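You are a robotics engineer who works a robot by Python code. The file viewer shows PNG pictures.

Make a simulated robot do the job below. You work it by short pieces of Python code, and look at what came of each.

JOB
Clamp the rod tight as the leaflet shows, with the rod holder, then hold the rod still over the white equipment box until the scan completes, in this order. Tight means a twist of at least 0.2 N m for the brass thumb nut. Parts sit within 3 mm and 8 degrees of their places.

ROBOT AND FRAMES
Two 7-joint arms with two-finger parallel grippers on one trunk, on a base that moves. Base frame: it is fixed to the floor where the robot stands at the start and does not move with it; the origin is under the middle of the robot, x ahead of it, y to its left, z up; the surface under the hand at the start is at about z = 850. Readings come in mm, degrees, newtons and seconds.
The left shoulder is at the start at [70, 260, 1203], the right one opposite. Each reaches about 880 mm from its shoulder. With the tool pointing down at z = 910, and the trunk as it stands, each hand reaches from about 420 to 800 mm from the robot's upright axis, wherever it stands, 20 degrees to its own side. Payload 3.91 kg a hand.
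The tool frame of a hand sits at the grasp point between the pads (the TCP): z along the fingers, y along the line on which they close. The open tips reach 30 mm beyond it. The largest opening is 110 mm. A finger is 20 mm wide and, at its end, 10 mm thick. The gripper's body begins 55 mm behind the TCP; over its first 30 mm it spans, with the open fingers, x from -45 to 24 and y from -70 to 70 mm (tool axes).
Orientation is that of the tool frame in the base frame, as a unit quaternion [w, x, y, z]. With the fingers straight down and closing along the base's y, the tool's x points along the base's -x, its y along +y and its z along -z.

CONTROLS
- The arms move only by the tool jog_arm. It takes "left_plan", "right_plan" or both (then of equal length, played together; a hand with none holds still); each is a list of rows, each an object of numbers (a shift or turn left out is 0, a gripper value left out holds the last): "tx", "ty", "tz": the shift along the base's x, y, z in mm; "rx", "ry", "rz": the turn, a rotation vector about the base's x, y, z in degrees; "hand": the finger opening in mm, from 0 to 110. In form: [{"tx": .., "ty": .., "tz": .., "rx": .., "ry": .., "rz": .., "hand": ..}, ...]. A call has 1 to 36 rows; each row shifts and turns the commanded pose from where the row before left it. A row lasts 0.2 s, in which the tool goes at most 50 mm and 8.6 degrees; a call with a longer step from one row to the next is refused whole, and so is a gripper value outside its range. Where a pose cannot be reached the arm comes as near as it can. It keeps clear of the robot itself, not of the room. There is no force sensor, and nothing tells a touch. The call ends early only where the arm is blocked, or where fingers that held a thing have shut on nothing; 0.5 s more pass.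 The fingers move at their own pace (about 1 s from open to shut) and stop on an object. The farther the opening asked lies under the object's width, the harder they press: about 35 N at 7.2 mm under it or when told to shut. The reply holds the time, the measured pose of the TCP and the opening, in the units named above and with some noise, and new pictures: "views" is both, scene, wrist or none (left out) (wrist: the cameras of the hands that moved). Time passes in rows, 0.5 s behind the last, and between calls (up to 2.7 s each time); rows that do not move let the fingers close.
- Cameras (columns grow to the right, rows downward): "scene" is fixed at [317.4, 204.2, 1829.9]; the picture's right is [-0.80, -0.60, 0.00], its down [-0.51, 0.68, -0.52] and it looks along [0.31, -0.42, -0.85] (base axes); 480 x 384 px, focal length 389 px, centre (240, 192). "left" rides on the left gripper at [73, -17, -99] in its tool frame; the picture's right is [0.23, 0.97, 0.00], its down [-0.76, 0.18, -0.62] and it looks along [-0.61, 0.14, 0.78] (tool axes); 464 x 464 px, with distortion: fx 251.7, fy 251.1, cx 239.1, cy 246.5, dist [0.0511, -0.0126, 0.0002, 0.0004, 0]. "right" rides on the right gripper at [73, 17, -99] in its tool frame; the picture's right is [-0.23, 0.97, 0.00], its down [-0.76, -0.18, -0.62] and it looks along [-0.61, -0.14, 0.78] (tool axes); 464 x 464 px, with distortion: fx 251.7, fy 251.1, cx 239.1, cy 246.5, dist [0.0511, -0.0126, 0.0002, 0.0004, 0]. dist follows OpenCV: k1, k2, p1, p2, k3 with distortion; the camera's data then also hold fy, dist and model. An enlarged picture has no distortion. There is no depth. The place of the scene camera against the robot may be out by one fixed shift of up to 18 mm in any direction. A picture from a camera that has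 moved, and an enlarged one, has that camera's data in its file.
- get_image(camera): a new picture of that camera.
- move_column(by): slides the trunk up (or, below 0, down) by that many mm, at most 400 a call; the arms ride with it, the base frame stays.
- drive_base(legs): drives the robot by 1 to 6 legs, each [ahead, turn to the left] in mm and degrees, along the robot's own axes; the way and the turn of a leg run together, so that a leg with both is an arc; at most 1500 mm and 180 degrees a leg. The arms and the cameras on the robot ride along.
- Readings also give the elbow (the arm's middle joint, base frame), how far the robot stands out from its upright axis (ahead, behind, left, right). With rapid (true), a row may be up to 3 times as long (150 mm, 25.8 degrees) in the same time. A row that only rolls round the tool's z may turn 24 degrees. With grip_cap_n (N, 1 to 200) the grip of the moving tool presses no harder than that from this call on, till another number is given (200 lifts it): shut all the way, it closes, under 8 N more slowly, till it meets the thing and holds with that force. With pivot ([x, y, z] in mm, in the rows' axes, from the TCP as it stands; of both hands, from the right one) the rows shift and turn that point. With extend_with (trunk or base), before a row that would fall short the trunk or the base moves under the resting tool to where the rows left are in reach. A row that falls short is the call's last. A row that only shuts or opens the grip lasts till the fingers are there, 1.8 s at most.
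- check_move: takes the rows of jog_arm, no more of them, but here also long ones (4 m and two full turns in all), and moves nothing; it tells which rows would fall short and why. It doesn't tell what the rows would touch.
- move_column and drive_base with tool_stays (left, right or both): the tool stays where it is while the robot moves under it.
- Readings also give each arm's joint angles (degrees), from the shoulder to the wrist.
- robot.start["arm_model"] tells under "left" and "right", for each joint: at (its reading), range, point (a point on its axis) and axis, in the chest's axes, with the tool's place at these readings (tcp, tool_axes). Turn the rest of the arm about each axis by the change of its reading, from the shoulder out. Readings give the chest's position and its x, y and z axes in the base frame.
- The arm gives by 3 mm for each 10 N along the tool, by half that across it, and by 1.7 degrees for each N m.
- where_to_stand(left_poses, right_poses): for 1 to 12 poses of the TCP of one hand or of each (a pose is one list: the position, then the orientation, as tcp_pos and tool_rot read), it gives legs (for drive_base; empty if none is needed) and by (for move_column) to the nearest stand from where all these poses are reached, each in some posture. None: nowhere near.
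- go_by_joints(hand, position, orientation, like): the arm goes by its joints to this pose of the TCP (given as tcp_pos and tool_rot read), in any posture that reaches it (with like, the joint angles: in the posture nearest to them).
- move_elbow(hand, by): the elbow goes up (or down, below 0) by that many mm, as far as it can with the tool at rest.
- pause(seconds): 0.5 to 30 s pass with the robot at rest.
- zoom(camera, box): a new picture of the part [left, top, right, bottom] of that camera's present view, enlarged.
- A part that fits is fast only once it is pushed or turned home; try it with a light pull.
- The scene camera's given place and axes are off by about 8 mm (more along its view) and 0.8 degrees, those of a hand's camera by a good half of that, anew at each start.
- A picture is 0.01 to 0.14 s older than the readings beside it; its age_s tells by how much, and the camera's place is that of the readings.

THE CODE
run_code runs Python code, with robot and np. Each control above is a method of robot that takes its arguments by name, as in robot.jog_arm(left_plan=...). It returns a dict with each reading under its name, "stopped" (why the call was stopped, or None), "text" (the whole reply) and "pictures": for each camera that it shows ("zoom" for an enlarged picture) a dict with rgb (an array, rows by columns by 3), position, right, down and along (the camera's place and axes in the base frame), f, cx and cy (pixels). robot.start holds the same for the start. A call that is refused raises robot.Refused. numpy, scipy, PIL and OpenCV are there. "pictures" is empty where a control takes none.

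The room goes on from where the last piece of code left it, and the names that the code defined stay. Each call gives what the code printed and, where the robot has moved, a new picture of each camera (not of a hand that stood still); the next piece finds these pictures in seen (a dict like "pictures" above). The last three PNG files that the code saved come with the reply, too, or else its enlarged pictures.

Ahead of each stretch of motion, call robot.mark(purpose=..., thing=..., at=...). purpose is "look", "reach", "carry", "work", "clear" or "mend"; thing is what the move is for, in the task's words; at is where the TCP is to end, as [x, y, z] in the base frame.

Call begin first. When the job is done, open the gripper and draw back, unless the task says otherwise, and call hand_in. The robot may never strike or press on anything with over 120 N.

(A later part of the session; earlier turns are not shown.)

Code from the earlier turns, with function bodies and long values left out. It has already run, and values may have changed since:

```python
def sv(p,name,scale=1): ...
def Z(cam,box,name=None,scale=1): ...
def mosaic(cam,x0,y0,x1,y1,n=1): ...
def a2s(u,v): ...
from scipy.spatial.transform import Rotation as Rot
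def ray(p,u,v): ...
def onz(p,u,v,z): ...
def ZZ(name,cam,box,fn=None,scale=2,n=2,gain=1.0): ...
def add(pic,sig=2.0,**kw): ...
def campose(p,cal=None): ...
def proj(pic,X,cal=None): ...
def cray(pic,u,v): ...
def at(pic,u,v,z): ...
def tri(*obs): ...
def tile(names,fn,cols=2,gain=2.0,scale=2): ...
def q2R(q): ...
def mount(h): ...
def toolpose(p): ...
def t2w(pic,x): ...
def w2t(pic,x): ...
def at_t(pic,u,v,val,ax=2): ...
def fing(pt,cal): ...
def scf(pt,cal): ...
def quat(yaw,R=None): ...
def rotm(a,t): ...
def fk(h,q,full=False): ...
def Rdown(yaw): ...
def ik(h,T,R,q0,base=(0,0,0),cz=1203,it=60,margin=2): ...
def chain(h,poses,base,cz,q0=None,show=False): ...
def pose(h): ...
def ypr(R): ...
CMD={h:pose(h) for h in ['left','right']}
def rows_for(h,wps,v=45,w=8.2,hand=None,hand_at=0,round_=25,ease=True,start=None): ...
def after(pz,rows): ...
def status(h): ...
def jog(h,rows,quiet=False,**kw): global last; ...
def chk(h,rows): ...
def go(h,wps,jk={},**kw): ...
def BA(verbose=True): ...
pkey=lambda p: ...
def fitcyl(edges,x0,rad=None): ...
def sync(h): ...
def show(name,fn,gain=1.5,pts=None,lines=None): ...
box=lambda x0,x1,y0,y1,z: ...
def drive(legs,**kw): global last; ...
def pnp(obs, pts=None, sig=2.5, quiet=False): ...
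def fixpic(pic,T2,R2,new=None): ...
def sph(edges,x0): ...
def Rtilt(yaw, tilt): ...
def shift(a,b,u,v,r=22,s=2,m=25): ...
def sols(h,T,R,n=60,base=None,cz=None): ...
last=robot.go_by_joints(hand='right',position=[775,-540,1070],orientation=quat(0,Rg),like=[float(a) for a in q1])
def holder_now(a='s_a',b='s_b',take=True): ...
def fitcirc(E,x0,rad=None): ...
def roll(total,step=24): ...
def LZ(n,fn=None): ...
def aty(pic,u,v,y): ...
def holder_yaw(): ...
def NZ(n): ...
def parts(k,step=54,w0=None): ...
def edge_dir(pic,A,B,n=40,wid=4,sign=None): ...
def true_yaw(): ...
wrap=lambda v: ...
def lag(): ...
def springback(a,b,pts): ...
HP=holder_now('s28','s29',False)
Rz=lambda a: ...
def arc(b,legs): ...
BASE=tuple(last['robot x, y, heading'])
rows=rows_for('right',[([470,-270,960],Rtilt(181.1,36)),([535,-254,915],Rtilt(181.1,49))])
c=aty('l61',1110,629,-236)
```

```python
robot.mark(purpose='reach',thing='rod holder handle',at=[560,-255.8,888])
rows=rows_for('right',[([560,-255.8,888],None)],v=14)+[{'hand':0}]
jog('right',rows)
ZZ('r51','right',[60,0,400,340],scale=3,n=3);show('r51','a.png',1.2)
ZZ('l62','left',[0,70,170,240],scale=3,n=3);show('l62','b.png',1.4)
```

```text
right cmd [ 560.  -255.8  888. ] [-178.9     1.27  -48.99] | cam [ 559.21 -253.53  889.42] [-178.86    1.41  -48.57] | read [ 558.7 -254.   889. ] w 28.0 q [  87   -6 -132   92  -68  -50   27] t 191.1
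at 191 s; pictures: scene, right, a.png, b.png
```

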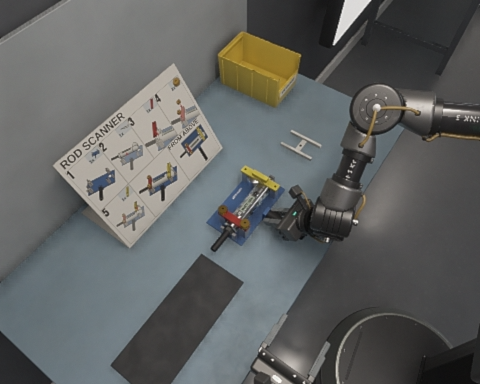

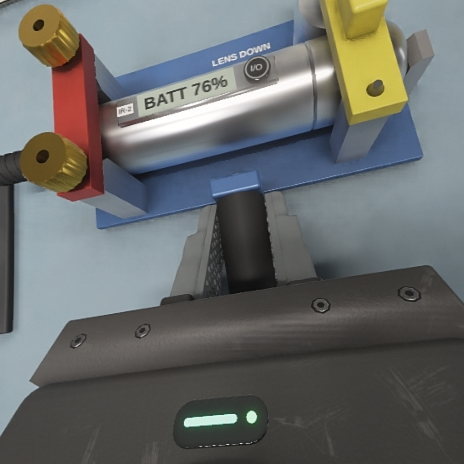

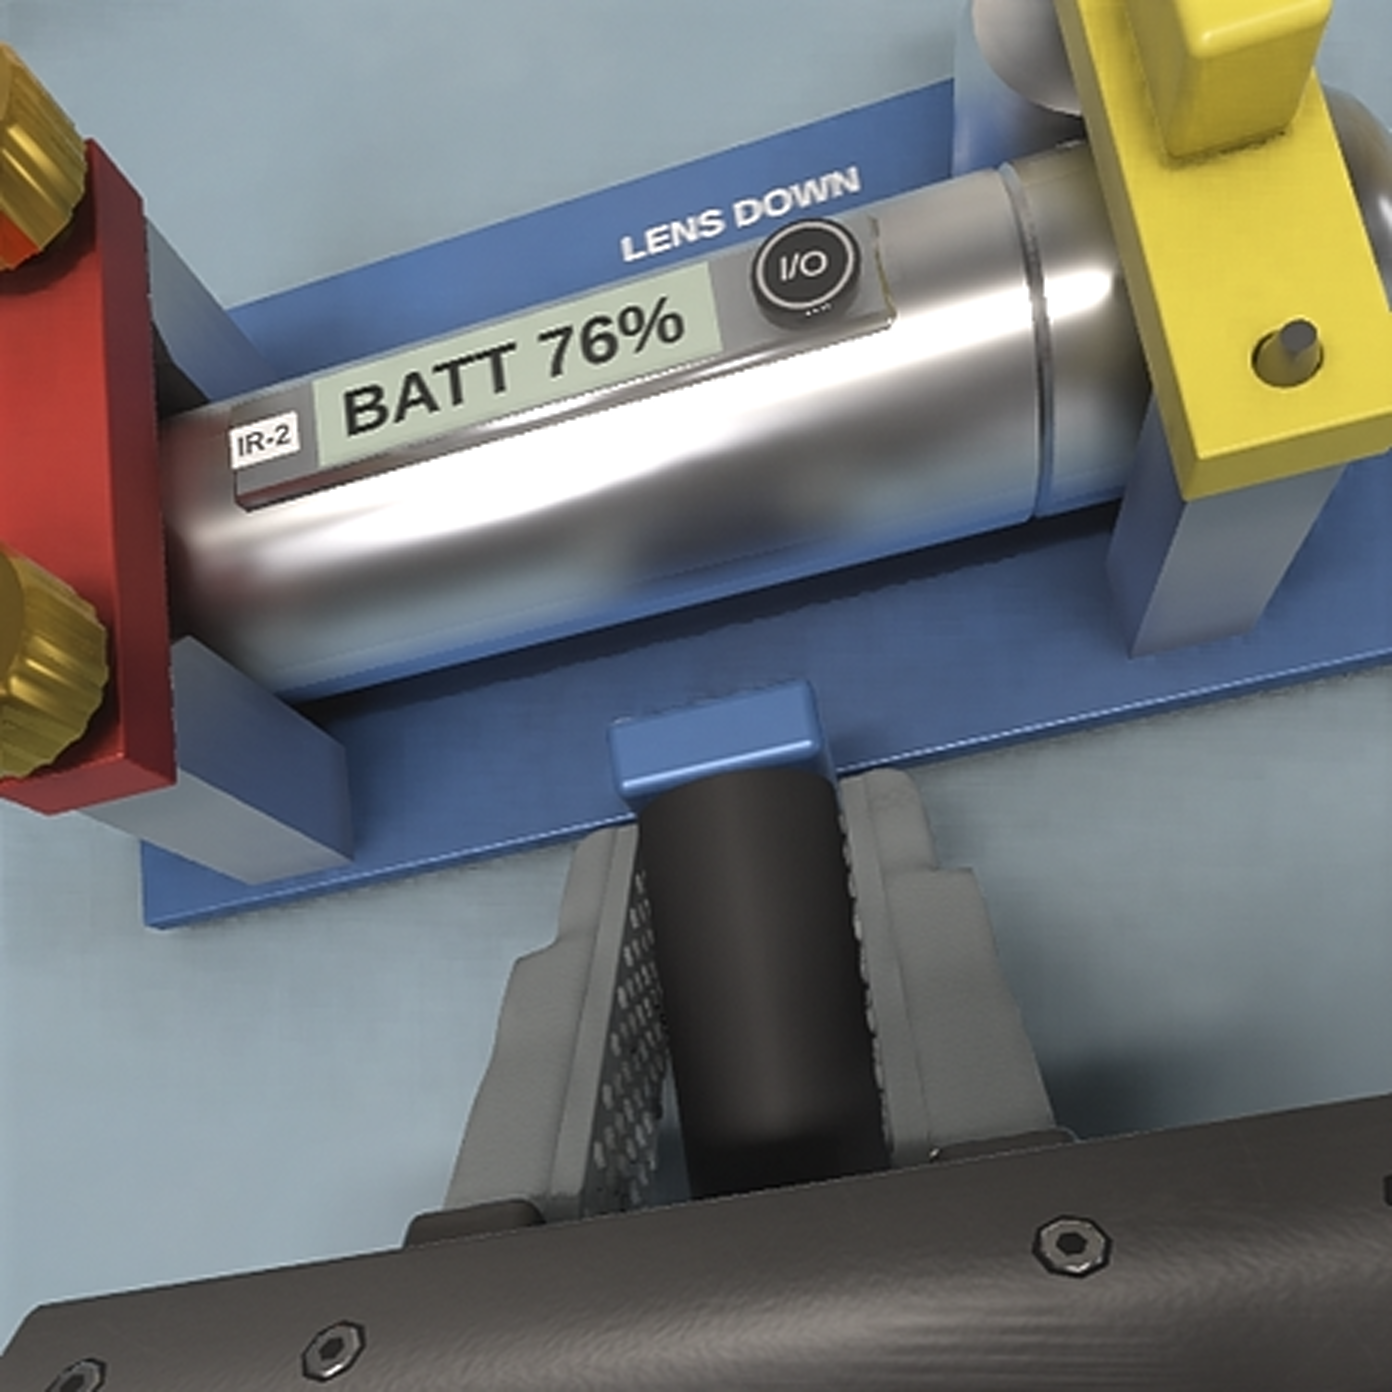

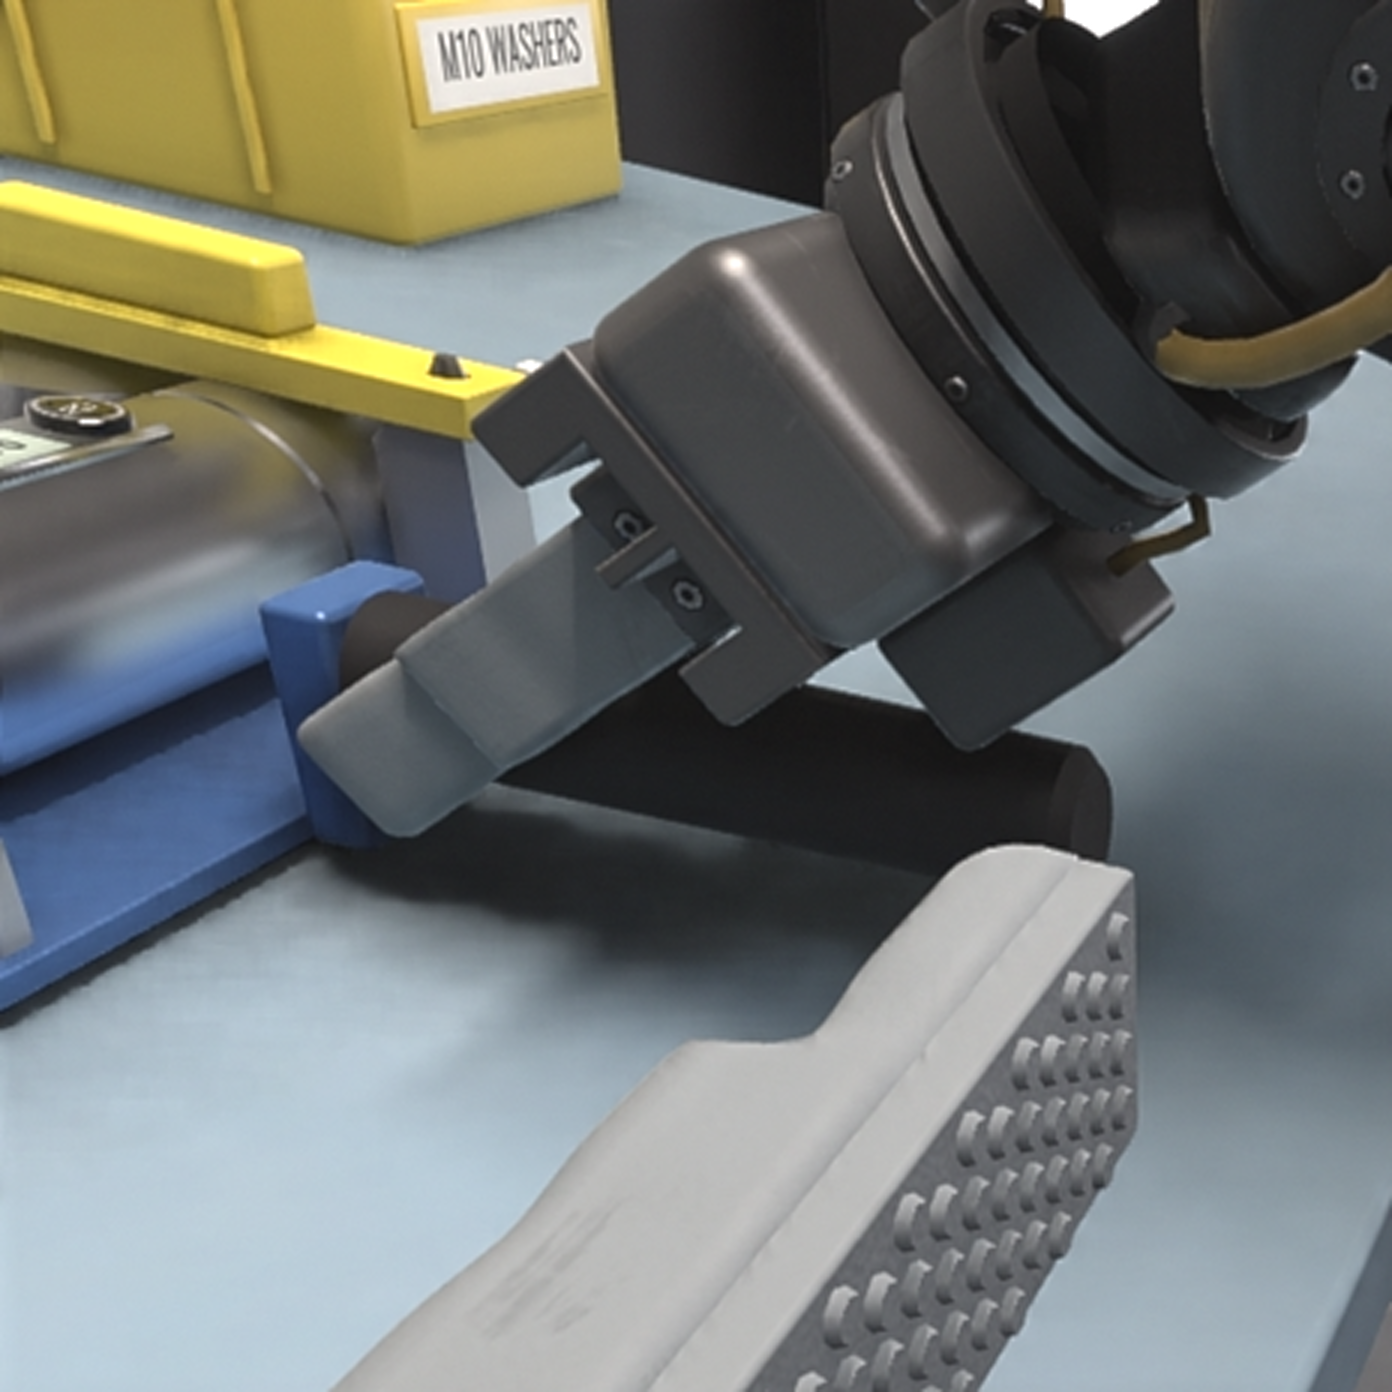

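```python
GRASP=(CMD['right'][0].copy(),CMD['right'][1].copy()); GBASE=BASE
HT={k:w2t('r51',v+np.array([0,-1,0])) for k,v in HP.items()}
robot.mark(purpose='carry',thing='rod holder with the rod',at=[520,-300,1080])
jog('right',[{'tz':4},{'tz':6},{'tz':8},{'tz':7}])
ZZ('r52','right',[60,0,400,340],scale=3,n=3);show('r52','a.png',1.2)
ZZ('l63','left',[0,70,170,240],scale=3,n=3);show('l63','b.png',1.4)
FE=dict(btn=(805,265),IR=(265,440),pin=(1290,350),blk=(630,785),pl=(150,915),red=(140,770))
def slip(a,b):
    print({nm:tuple(shift(a,b,u,v,13,3,20)[0]) for nm,(u,v) in FE.items()})
slip('r51','r52')
```

```text
right cmd [ 560.  -255.8  913. ] [-178.9     1.27  -48.99] | cam [ 562.6  -255.89  914.42] [-178.84    1.41  -48.8 ] | read [ 560.3 -254.5  913.6] w 28.0 q [  90   -5 -130   96  -71  -49   29] t 193.7
{'btn': (np.float64(0.0), np.float64(0.75)), 'IR': (np.float64(1.5), np.float64(0.75)), 'pin': (np.float64(-0.75), np.float64(0.0)), 'blk': (np.float64(0.75), np.float64(0.0)), 'pl': (np.float64(0.75), np.float64(0.0)), 'red': (np.float64(0.0), np.float64(0.0))}
at 194 s; pictures: scene, right, a.png, b.png
```

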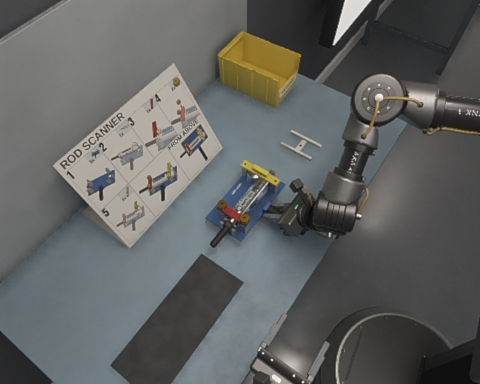

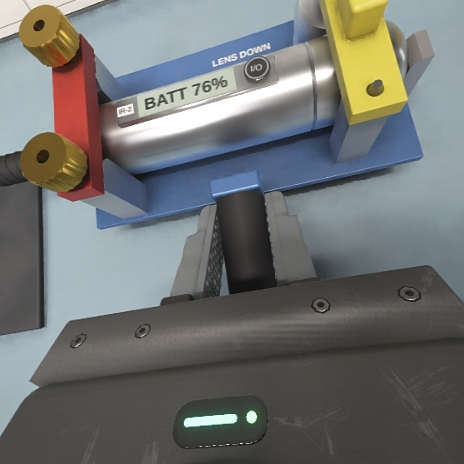

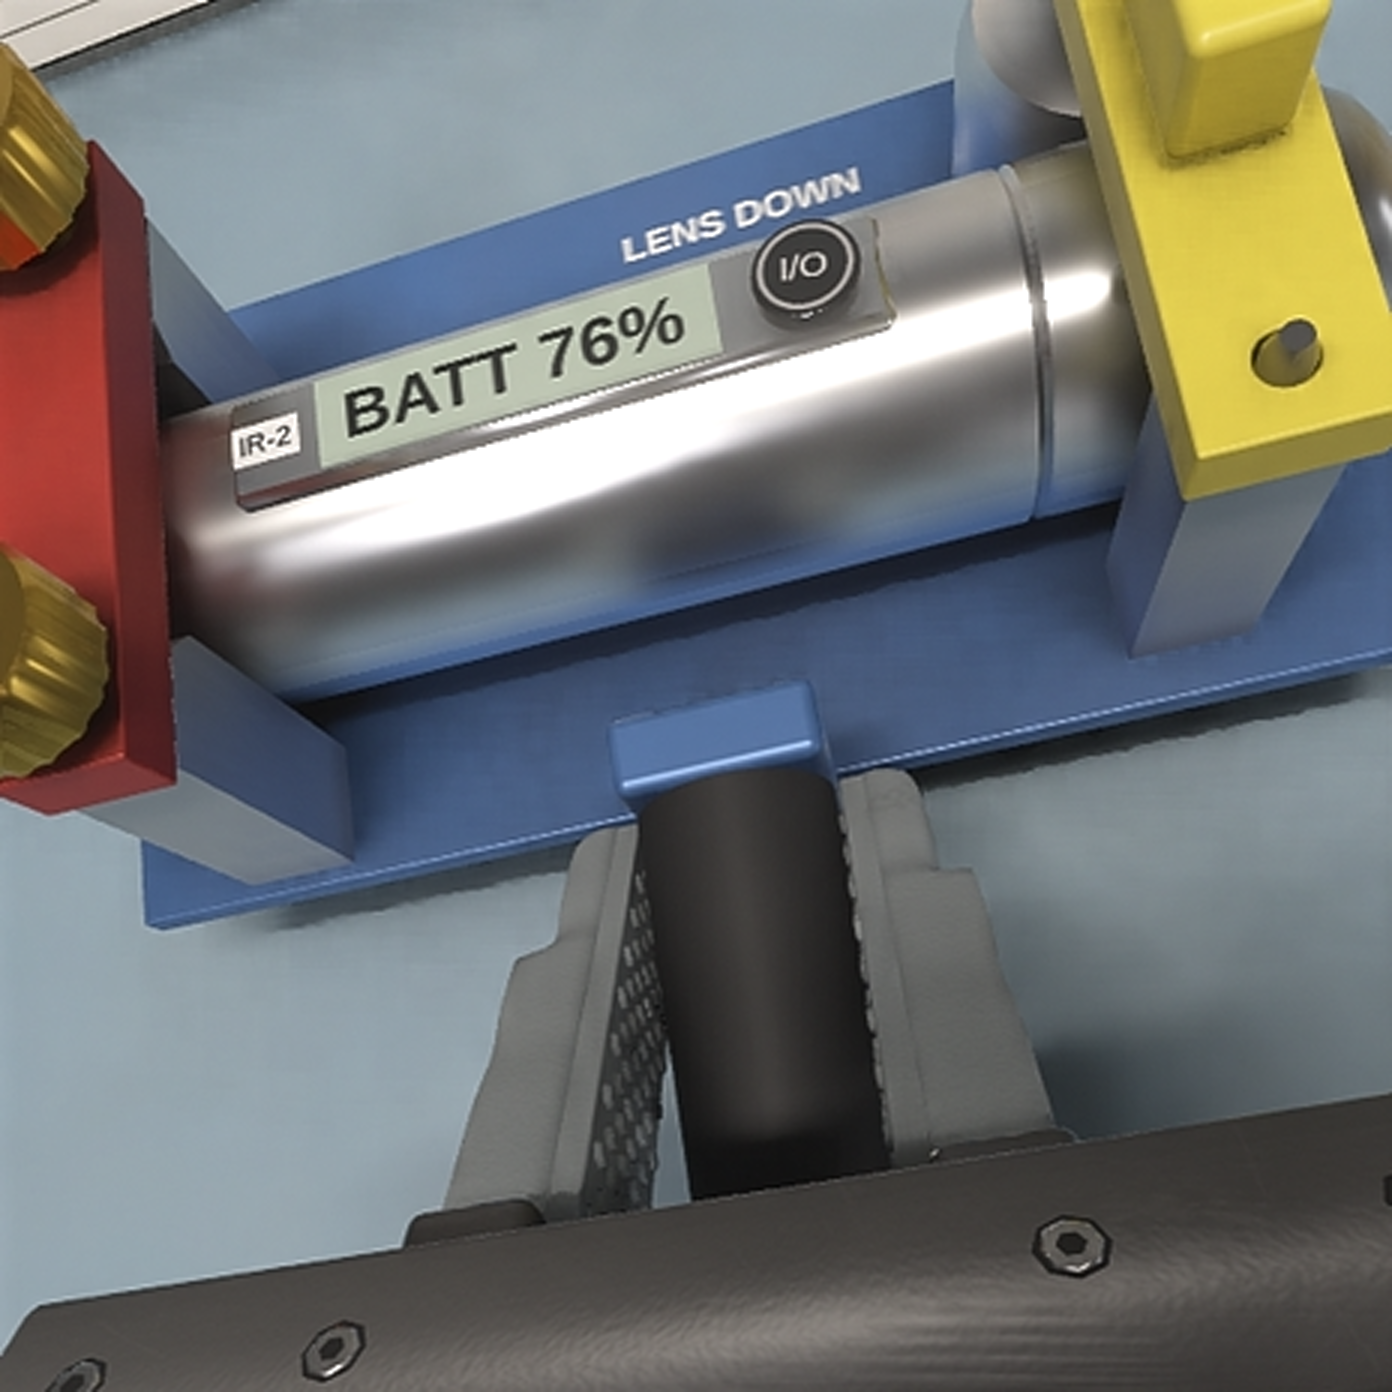

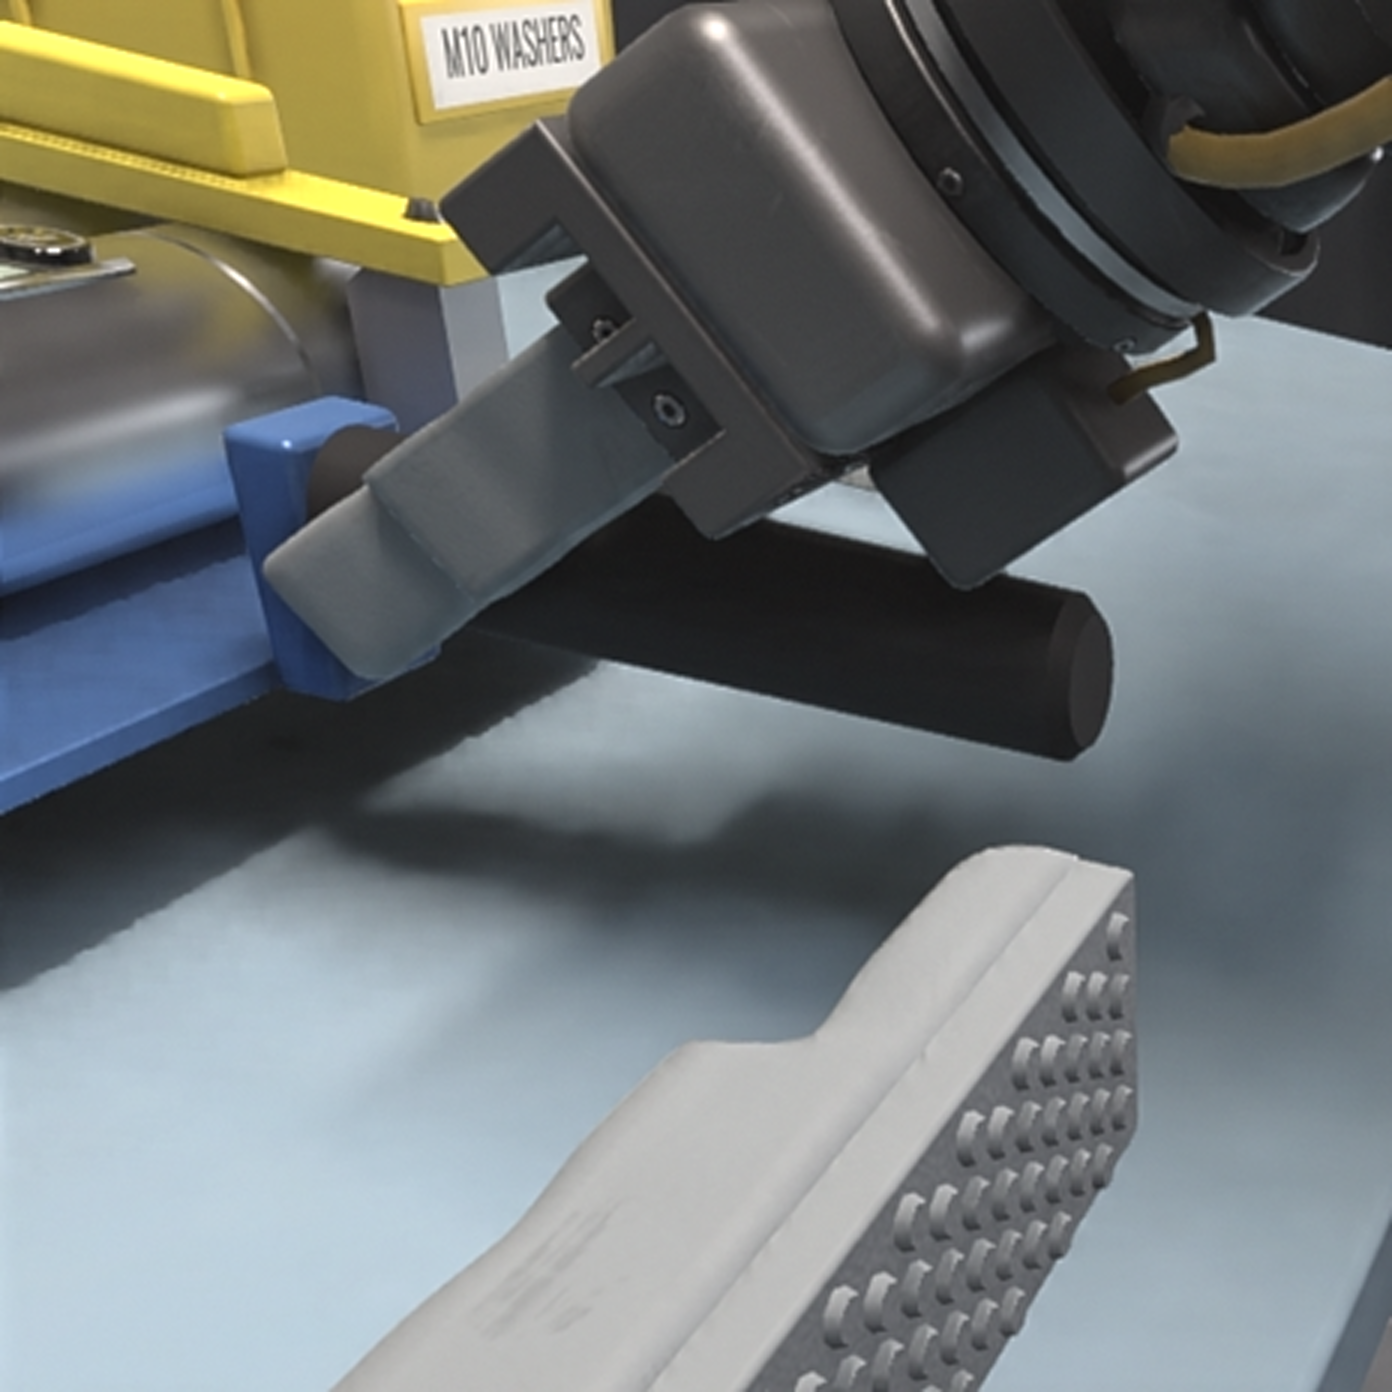

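```python
def both(wl,wr,vl=45,vr=30,hl=None,do=True):
    rl=rows_for('left',wl,v=vl,hand=hl);rr=rows_for('right',wr,v=vr)
    n=max(len(rl),len(rr))
    def fit(h,w,v,hand=None):
        k=1.0
        while True:
            r=rows_for(h,w,v=v*k,w=8.2*k,hand=hand)
            if len(r)>=n: return r
            k*=0.995
    rl=fit('left',wl,vl,hl);rr=fit('right',wr,vr)
    assert len(rl)==len(rr)==n,(len(rl),len(rr))
    t=robot.check_move(left_plan=rl,right_plan=rr)['text'];print(n,t)
    return rl,rr,t
def jog2(rl,rr):
    global last
    last=robot.jog_arm(left_plan=rl,right_plan=rr)
    CMD['left']=after(CMD['left'],rl);CMD['right']=after(CMD['right'],rr)
    if last['stopped']: print('STOPPED',last['text']);sync('left');sync('right')
    status('left');status('right');print(last['stands out'],last['left_elbow'],last['right_elbow'],last['chest position'])
rl,rr,t=both([([380,60,1080],Rtilt(135,98)),([470,130,1200],Rtilt(200,105))],[([560,-290,1030],Rtilt(186,49))])
```

```text
15 left hand would fall short: row 14, 15 (row 14: joint 7 at its end (1 is at the shoulder); short by 11.0 mm and 4.0 degrees; another posture of the arm reaches the last pose; with extend_with the robot looks for a place from which the rows are in reach)
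at 194 s; pictures: scene
```

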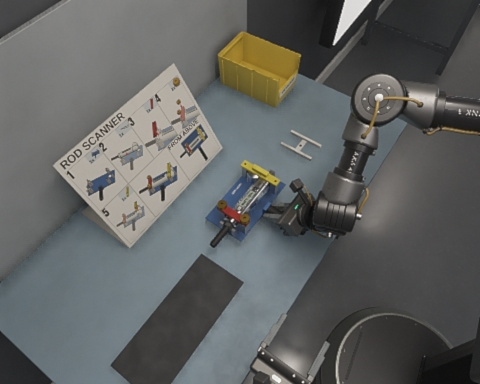

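```python
Rr=lambda a:Rot.from_euler('z',a,degrees=True).as_matrix()
for a in [15,25]:
    rl,rr,t=both([([380,60,1080],Rtilt(135,98)@Rr(a/2)),([470,130,1200],Rtilt(195,105)@Rr(a))],[([560,-290,1030],Rtilt(186,49))])
    R=Rtilt(195,105)@Rr(a);print(R@[0.23,0.97,0],R@[-.61,.14,.78])
    if 'every row' in t and 'short' not in t: break
```

```text
15 left hand would fall short: row 14, 15 (row 14: joint 7 at its end (1 is at the shoulder); short by 18.0 mm and 7.0 degrees; another posture of the arm reaches the last pose; with extend_with the robot looks for a place from which the rows are in reach)
[ 0.27 -0.96 -0.03] [ 0.88  0.26 -0.4 ]
15 left hand would fall short: row 13, 14, 15 (row 13: joint 7 at its end (1 is at the shoulder); short by 11.0 mm and 4.0 degrees; another posture of the arm reaches the last pose; with extend_with the robot looks for a place from which the rows are in reach)
[ 0.3  -0.93 -0.19] [ 0.85  0.36 -0.39]
at 194 s; pictures: scene
```

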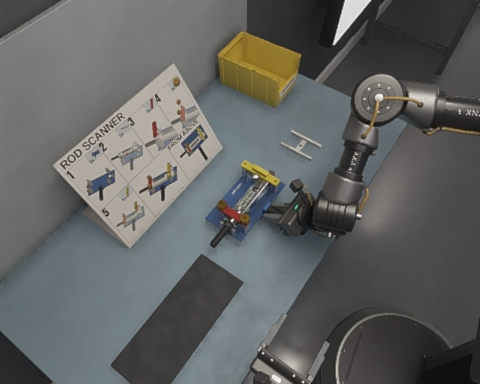

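```python
for T,y,a in [([480,110,1130],192,0),([470,130,1170],190,-8),([470,130,1200],190,-15)]:
    rl,rr,t=both([([390,60,1060],Rtilt(135,98)@Rr(a/2)),(T,Rtilt(y,105)@Rr(a))],[([560,-290,1030],Rtilt(186,49))])
    R=Rtilt(y,105)@Rr(a);print(R@[0.23,0.97,0],R@[-.61,.14,.78])
    if 'short' not in t: break
```

```text
14 every row is in reach
[ 0.14 -0.96  0.22] [ 0.92  0.05 -0.39]
at 194 s; pictures: scene
```

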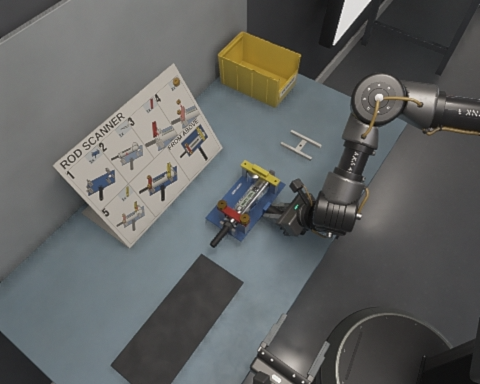

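```python
robot.mark(purpose='carry',thing='rod holder with the rod',at=[560,-290,1030])
jog2(rl,rr)
ZZ('r53','right',[60,0,400,340],scale=3,n=2);slip('r51','r53')
robot.mark(purpose='carry',thing='rod holder with the rod, toward the white equipment box',at=[133,276,1030])
drive([[0,75]])
ZZ('r54','right',[60,0,400,340],scale=3,n=2);slip('r51','r54')
ZZ('l64','left',[0,0,464,300],'a.png',scale=3,n=2,gain=1.4)
```

```text
left cmd [ 480.  110. 1130.] [-168.    142.19 -105.32] | cam [ 481.91  109.97 1130.64] [-167.96  141.5  -105.  ] | read [ 480.1  108.8 1127.7] w 90.3 q [  33   46  -71  125   72  -28 -168] t 197.8
right cmd [ 560. -290. 1030.] [-174.      6.86  -48.84] | cam [ 561.13 -287.87 1030.92] [-174.09    6.67  -48.5 ] | read [ 560.9 -287.9 1030.5] w 28.0 q [ 105    4 -124  114  -76  -44   29] t 197.8
[604.0, 284.0, 586.0, 339.0] [110.1, 260.3, 1047.8] [456.3, -461.9, 1365.0] [-21.7, -283.6, 1281.8]
{'btn': (np.float64(-0.75), np.float64(1.5)), 'IR': (np.float64(1.5), np.float64(2.25)), 'pin': (np.float64(-0.75), np.float64(-0.75)), 'blk': (np.float64(0.75), np.float64(0.0)), 'pl': (np.float64(-27.0), np.float64(54.75)), 'red': (np.float64(0.75), np.float64(0.75))}
stopped None [-24.8, -282.9, 85.3] 202.1 scene at [ 317.4  204.2 1829.9]
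{'btn': (np.float64(-0.75), np.float64(1.5)), 'IR': (np.float64(1.5), np.float64(2.25)), 'pin': (np.float64(-1.5), np.float64(-0.75)), 'blk': (np.float64(-1.5), np.float64(0.0)), 'pl': (np.float64(2.25), np.float64(0.75)), 'red': (np.float64(0.75), np.float64(1.5))}
at 202 s; pictures: scene, right, left, a.png
```

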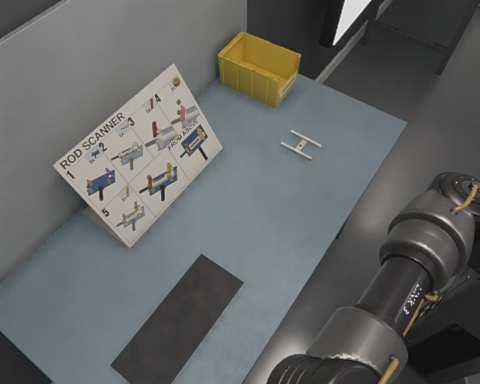

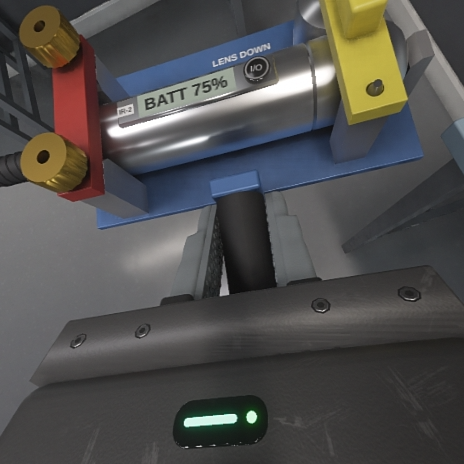

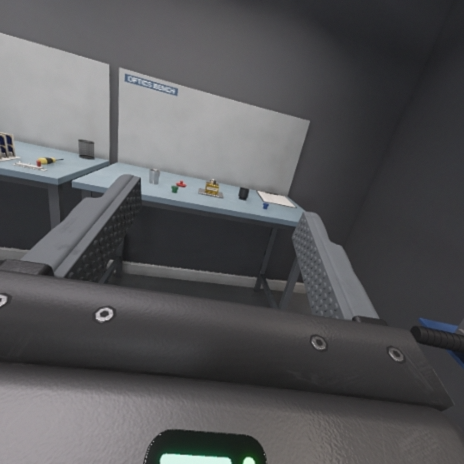

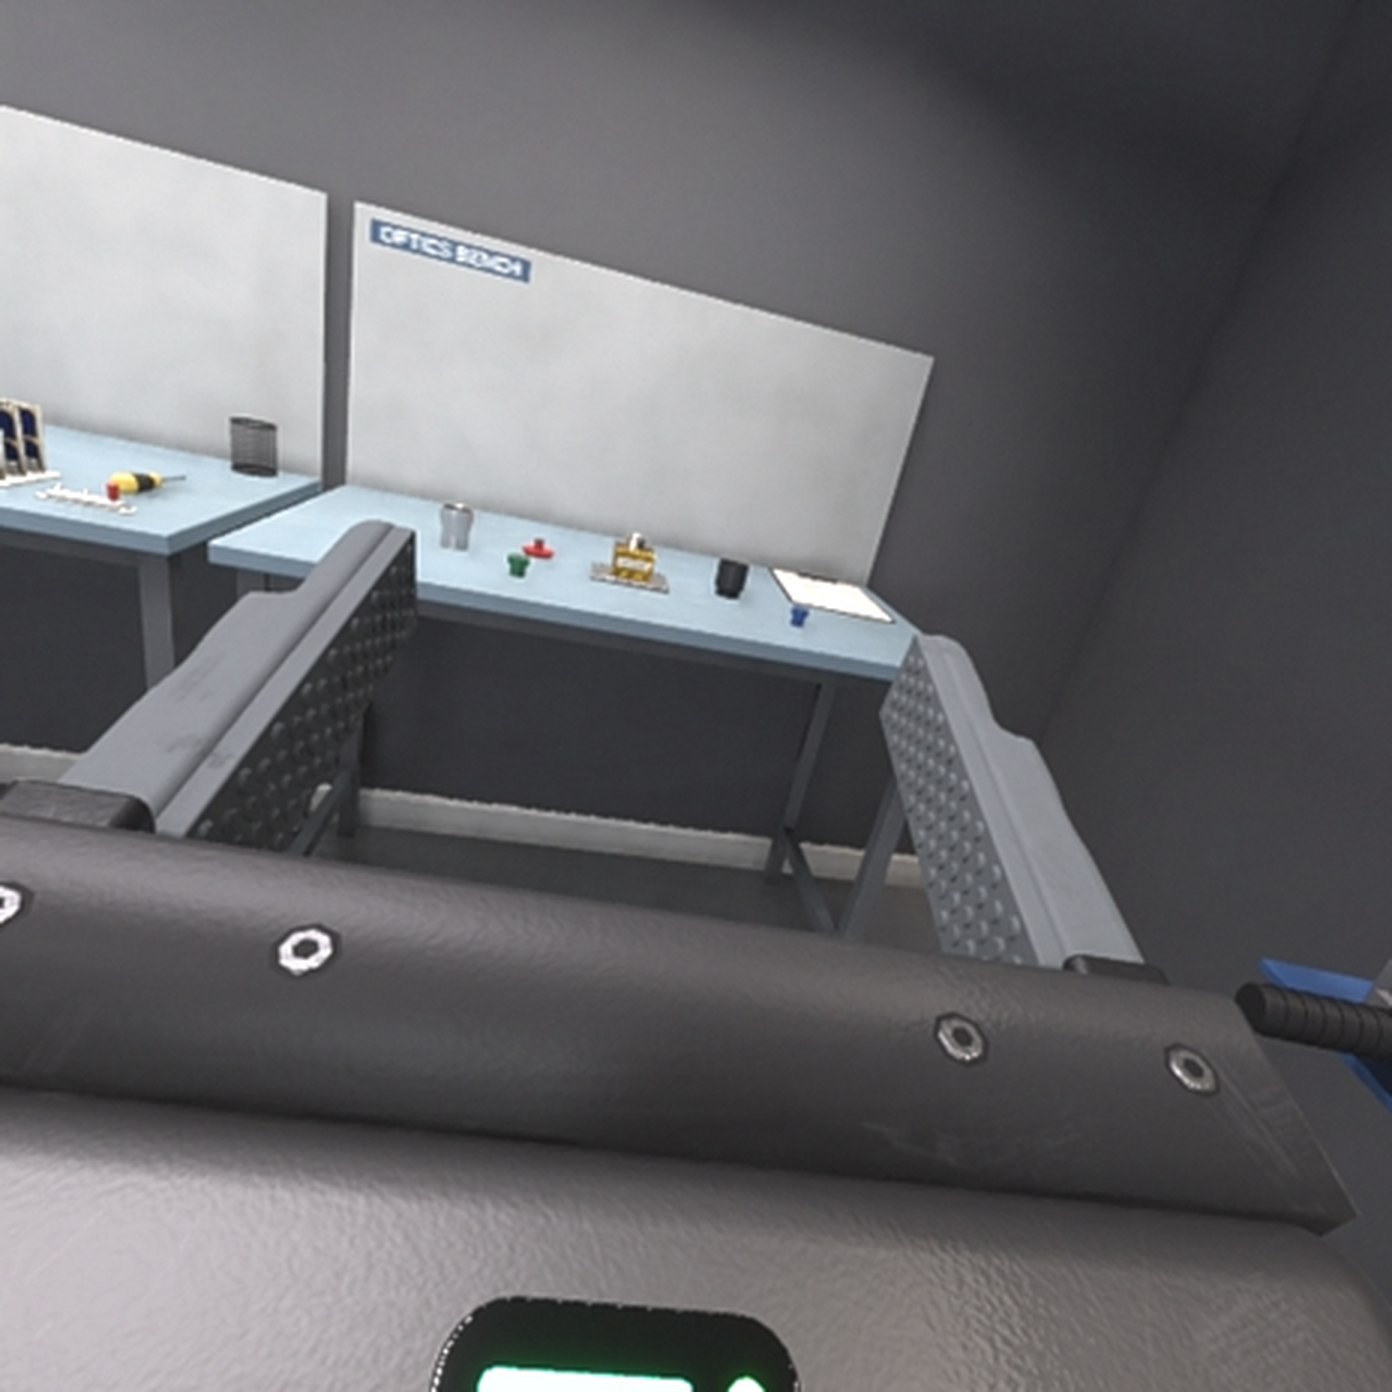

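```python
robot.mark(purpose='carry',thing='rod holder with the rod, toward the white equipment box',at=[-525,13,1030])
drive([[0,75]])
ZZ('r55','right',[60,0,400,340],scale=3,n=2);slip('r51','r55')
ZZ('l65','left',[0,0,464,300],'a.png',scale=3,n=2,gain=1.4)
```

```text
stopped None [-24.5, -285.2, 159.4] 206.1 scene at [ 317.4  204.2 1829.9]
{'btn': (np.float64(-0.75), np.float64(1.5)), 'IR': (np.float64(1.5), np.float64(3.0)), 'pin': (np.float64(-1.5), np.float64(-1.5)), 'blk': (np.float64(0.0), np.float64(-7.5)), 'pl': (np.float64(48.0), np.float64(55.5)), 'red': (np.float64(1.5), np.float64(1.5))}
at 206 s; pictures: scene, right, left, a.png
```

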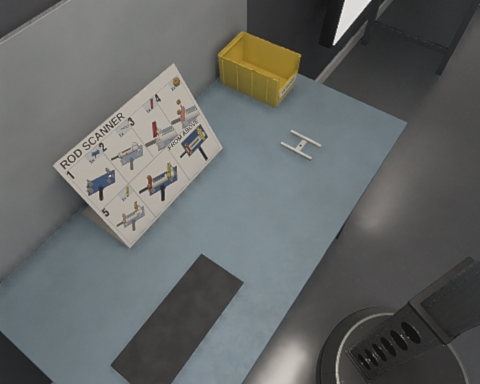

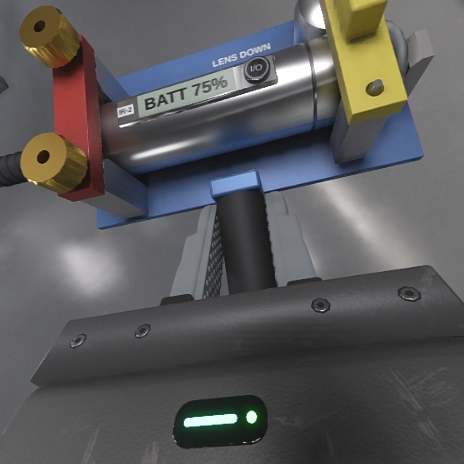

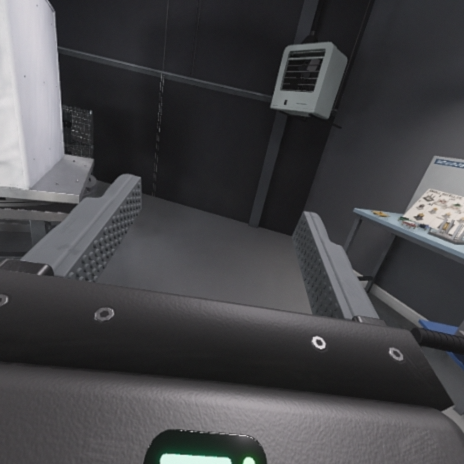

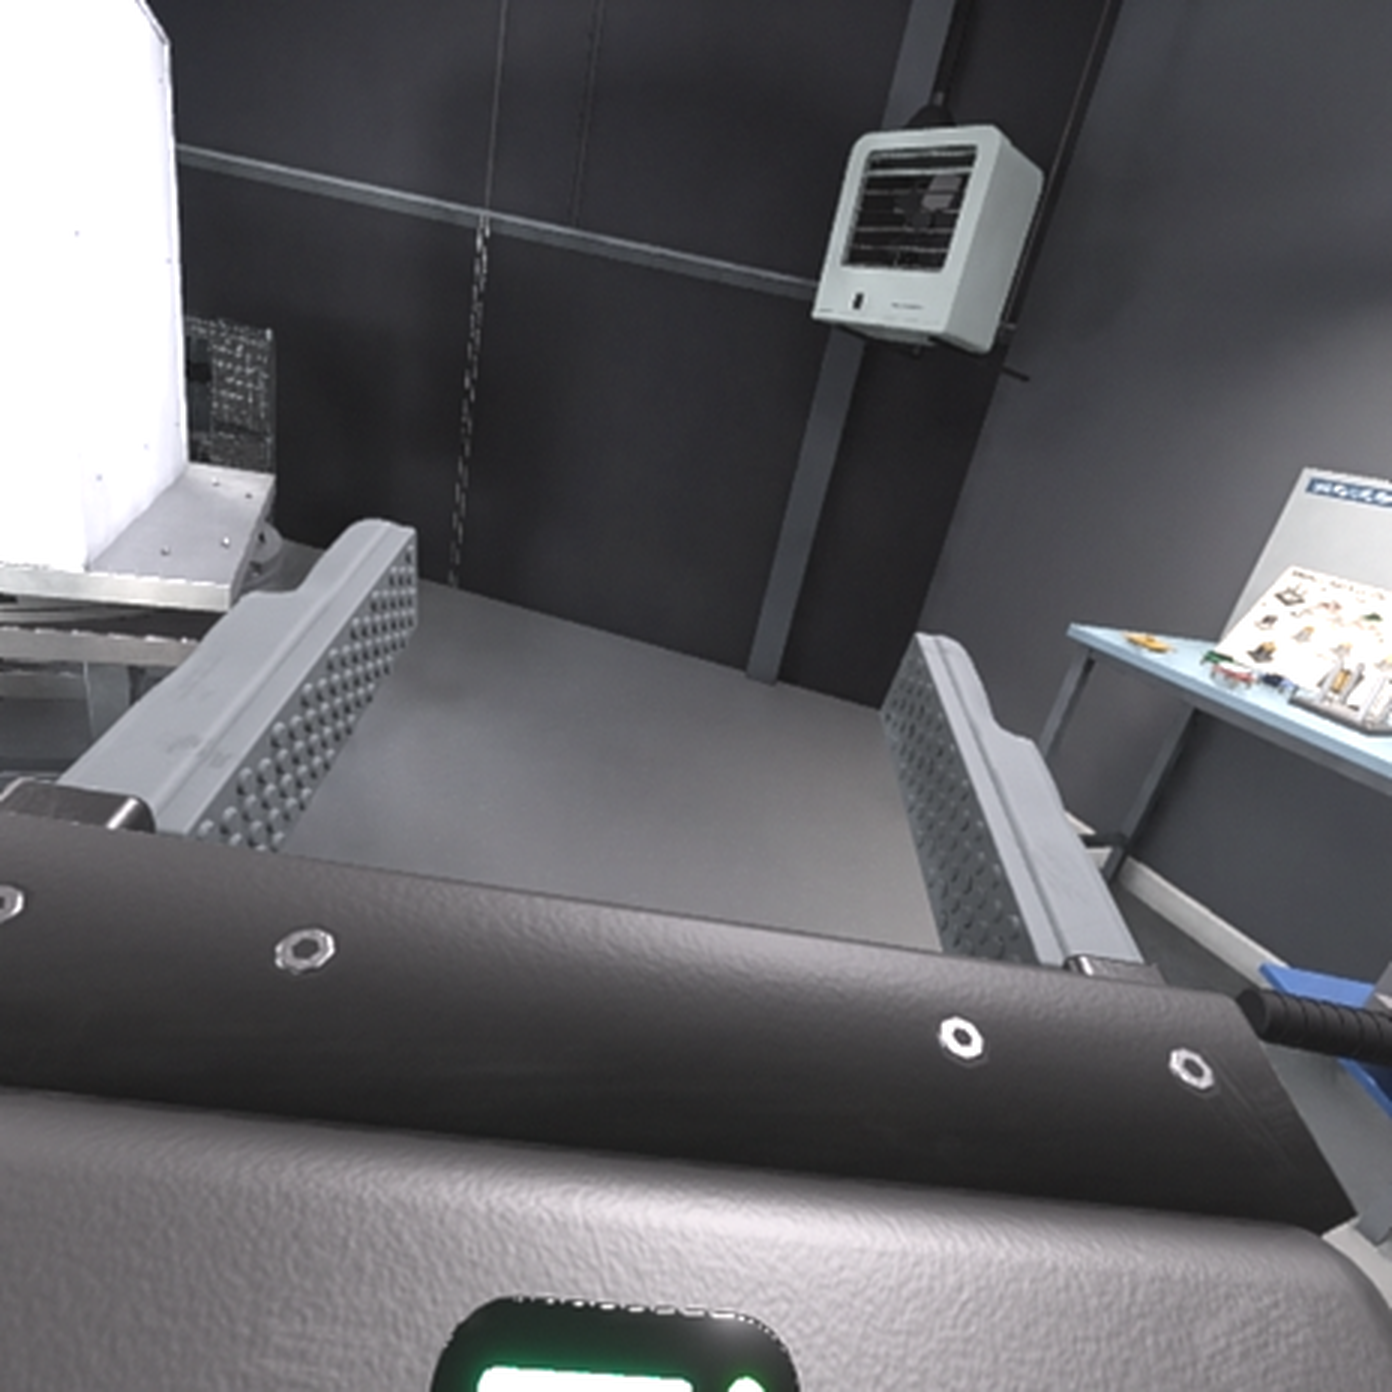

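```python
ZZ('l66','left',[0,0,150,280],'a.png',scale=3,n=3,gain=1.1)
ZZ('r56','right',[0,0,130,160],'b.png',scale=3,n=3,gain=1.3)
for uv in [(235,595),(275,480),(187,463),(85,570),(168,45),(110,720),(450,590),(760,685)]:
    o,d=cray('l65',*uv);print(uv,o,np.degrees(np.arctan2(d[1],d[0])).round(1),np.degrees(np.arcsin(d[2])).round(1),at('l65',*uv,0),at('l65',*uv,800))
```

```text
(235, 595) [-551.91 -404.39 1178.27] -172.6 -17.3 [-4295.03  -890.       0.  ] [-1753.59  -560.29   800.  ]
(275, 480) [-551.91 -404.39 1178.27] -174.9 -10.2 [-7084.92  -989.81     0.  ] [-2649.24  -592.33   800.  ]
(187, 463) [-551.91 -404.39 1178.27] -170.3 -9.9 [-7208.43 -1536.44     0.  ] [-2688.89  -767.82   800.  ]
(85, 570) [-551.91 -404.39 1178.27] -165.1 -16.4 [-4430.14 -1434.68     0.  ] [-1796.96  -735.15   800.  ]
(168, 45) [-551.91 -404.39 1178.27] -170.4 9.8 [6185.5   741.03    0.  ] [1611.04  -36.67  800.  ]
(110, 720) [-551.91 -404.39 1178.27] -165.6 -24.9 [-3014.31 -1035.6      0.  ] [-1342.43  -607.03   800.  ]
(450, 590) [-551.91 -404.39 1178.27] 174.3 -15.6 [-4749.69    16.66     0.  ] [-1899.55  -269.22   800.  ]
(760, 685) [-551.91 -404.39 1178.27] 150.7 -18.1 [-3697.31  1364.15     0.  ] [-1561.7    163.37   800.  ]
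at 206 s; pictures: a.png, b.png
```

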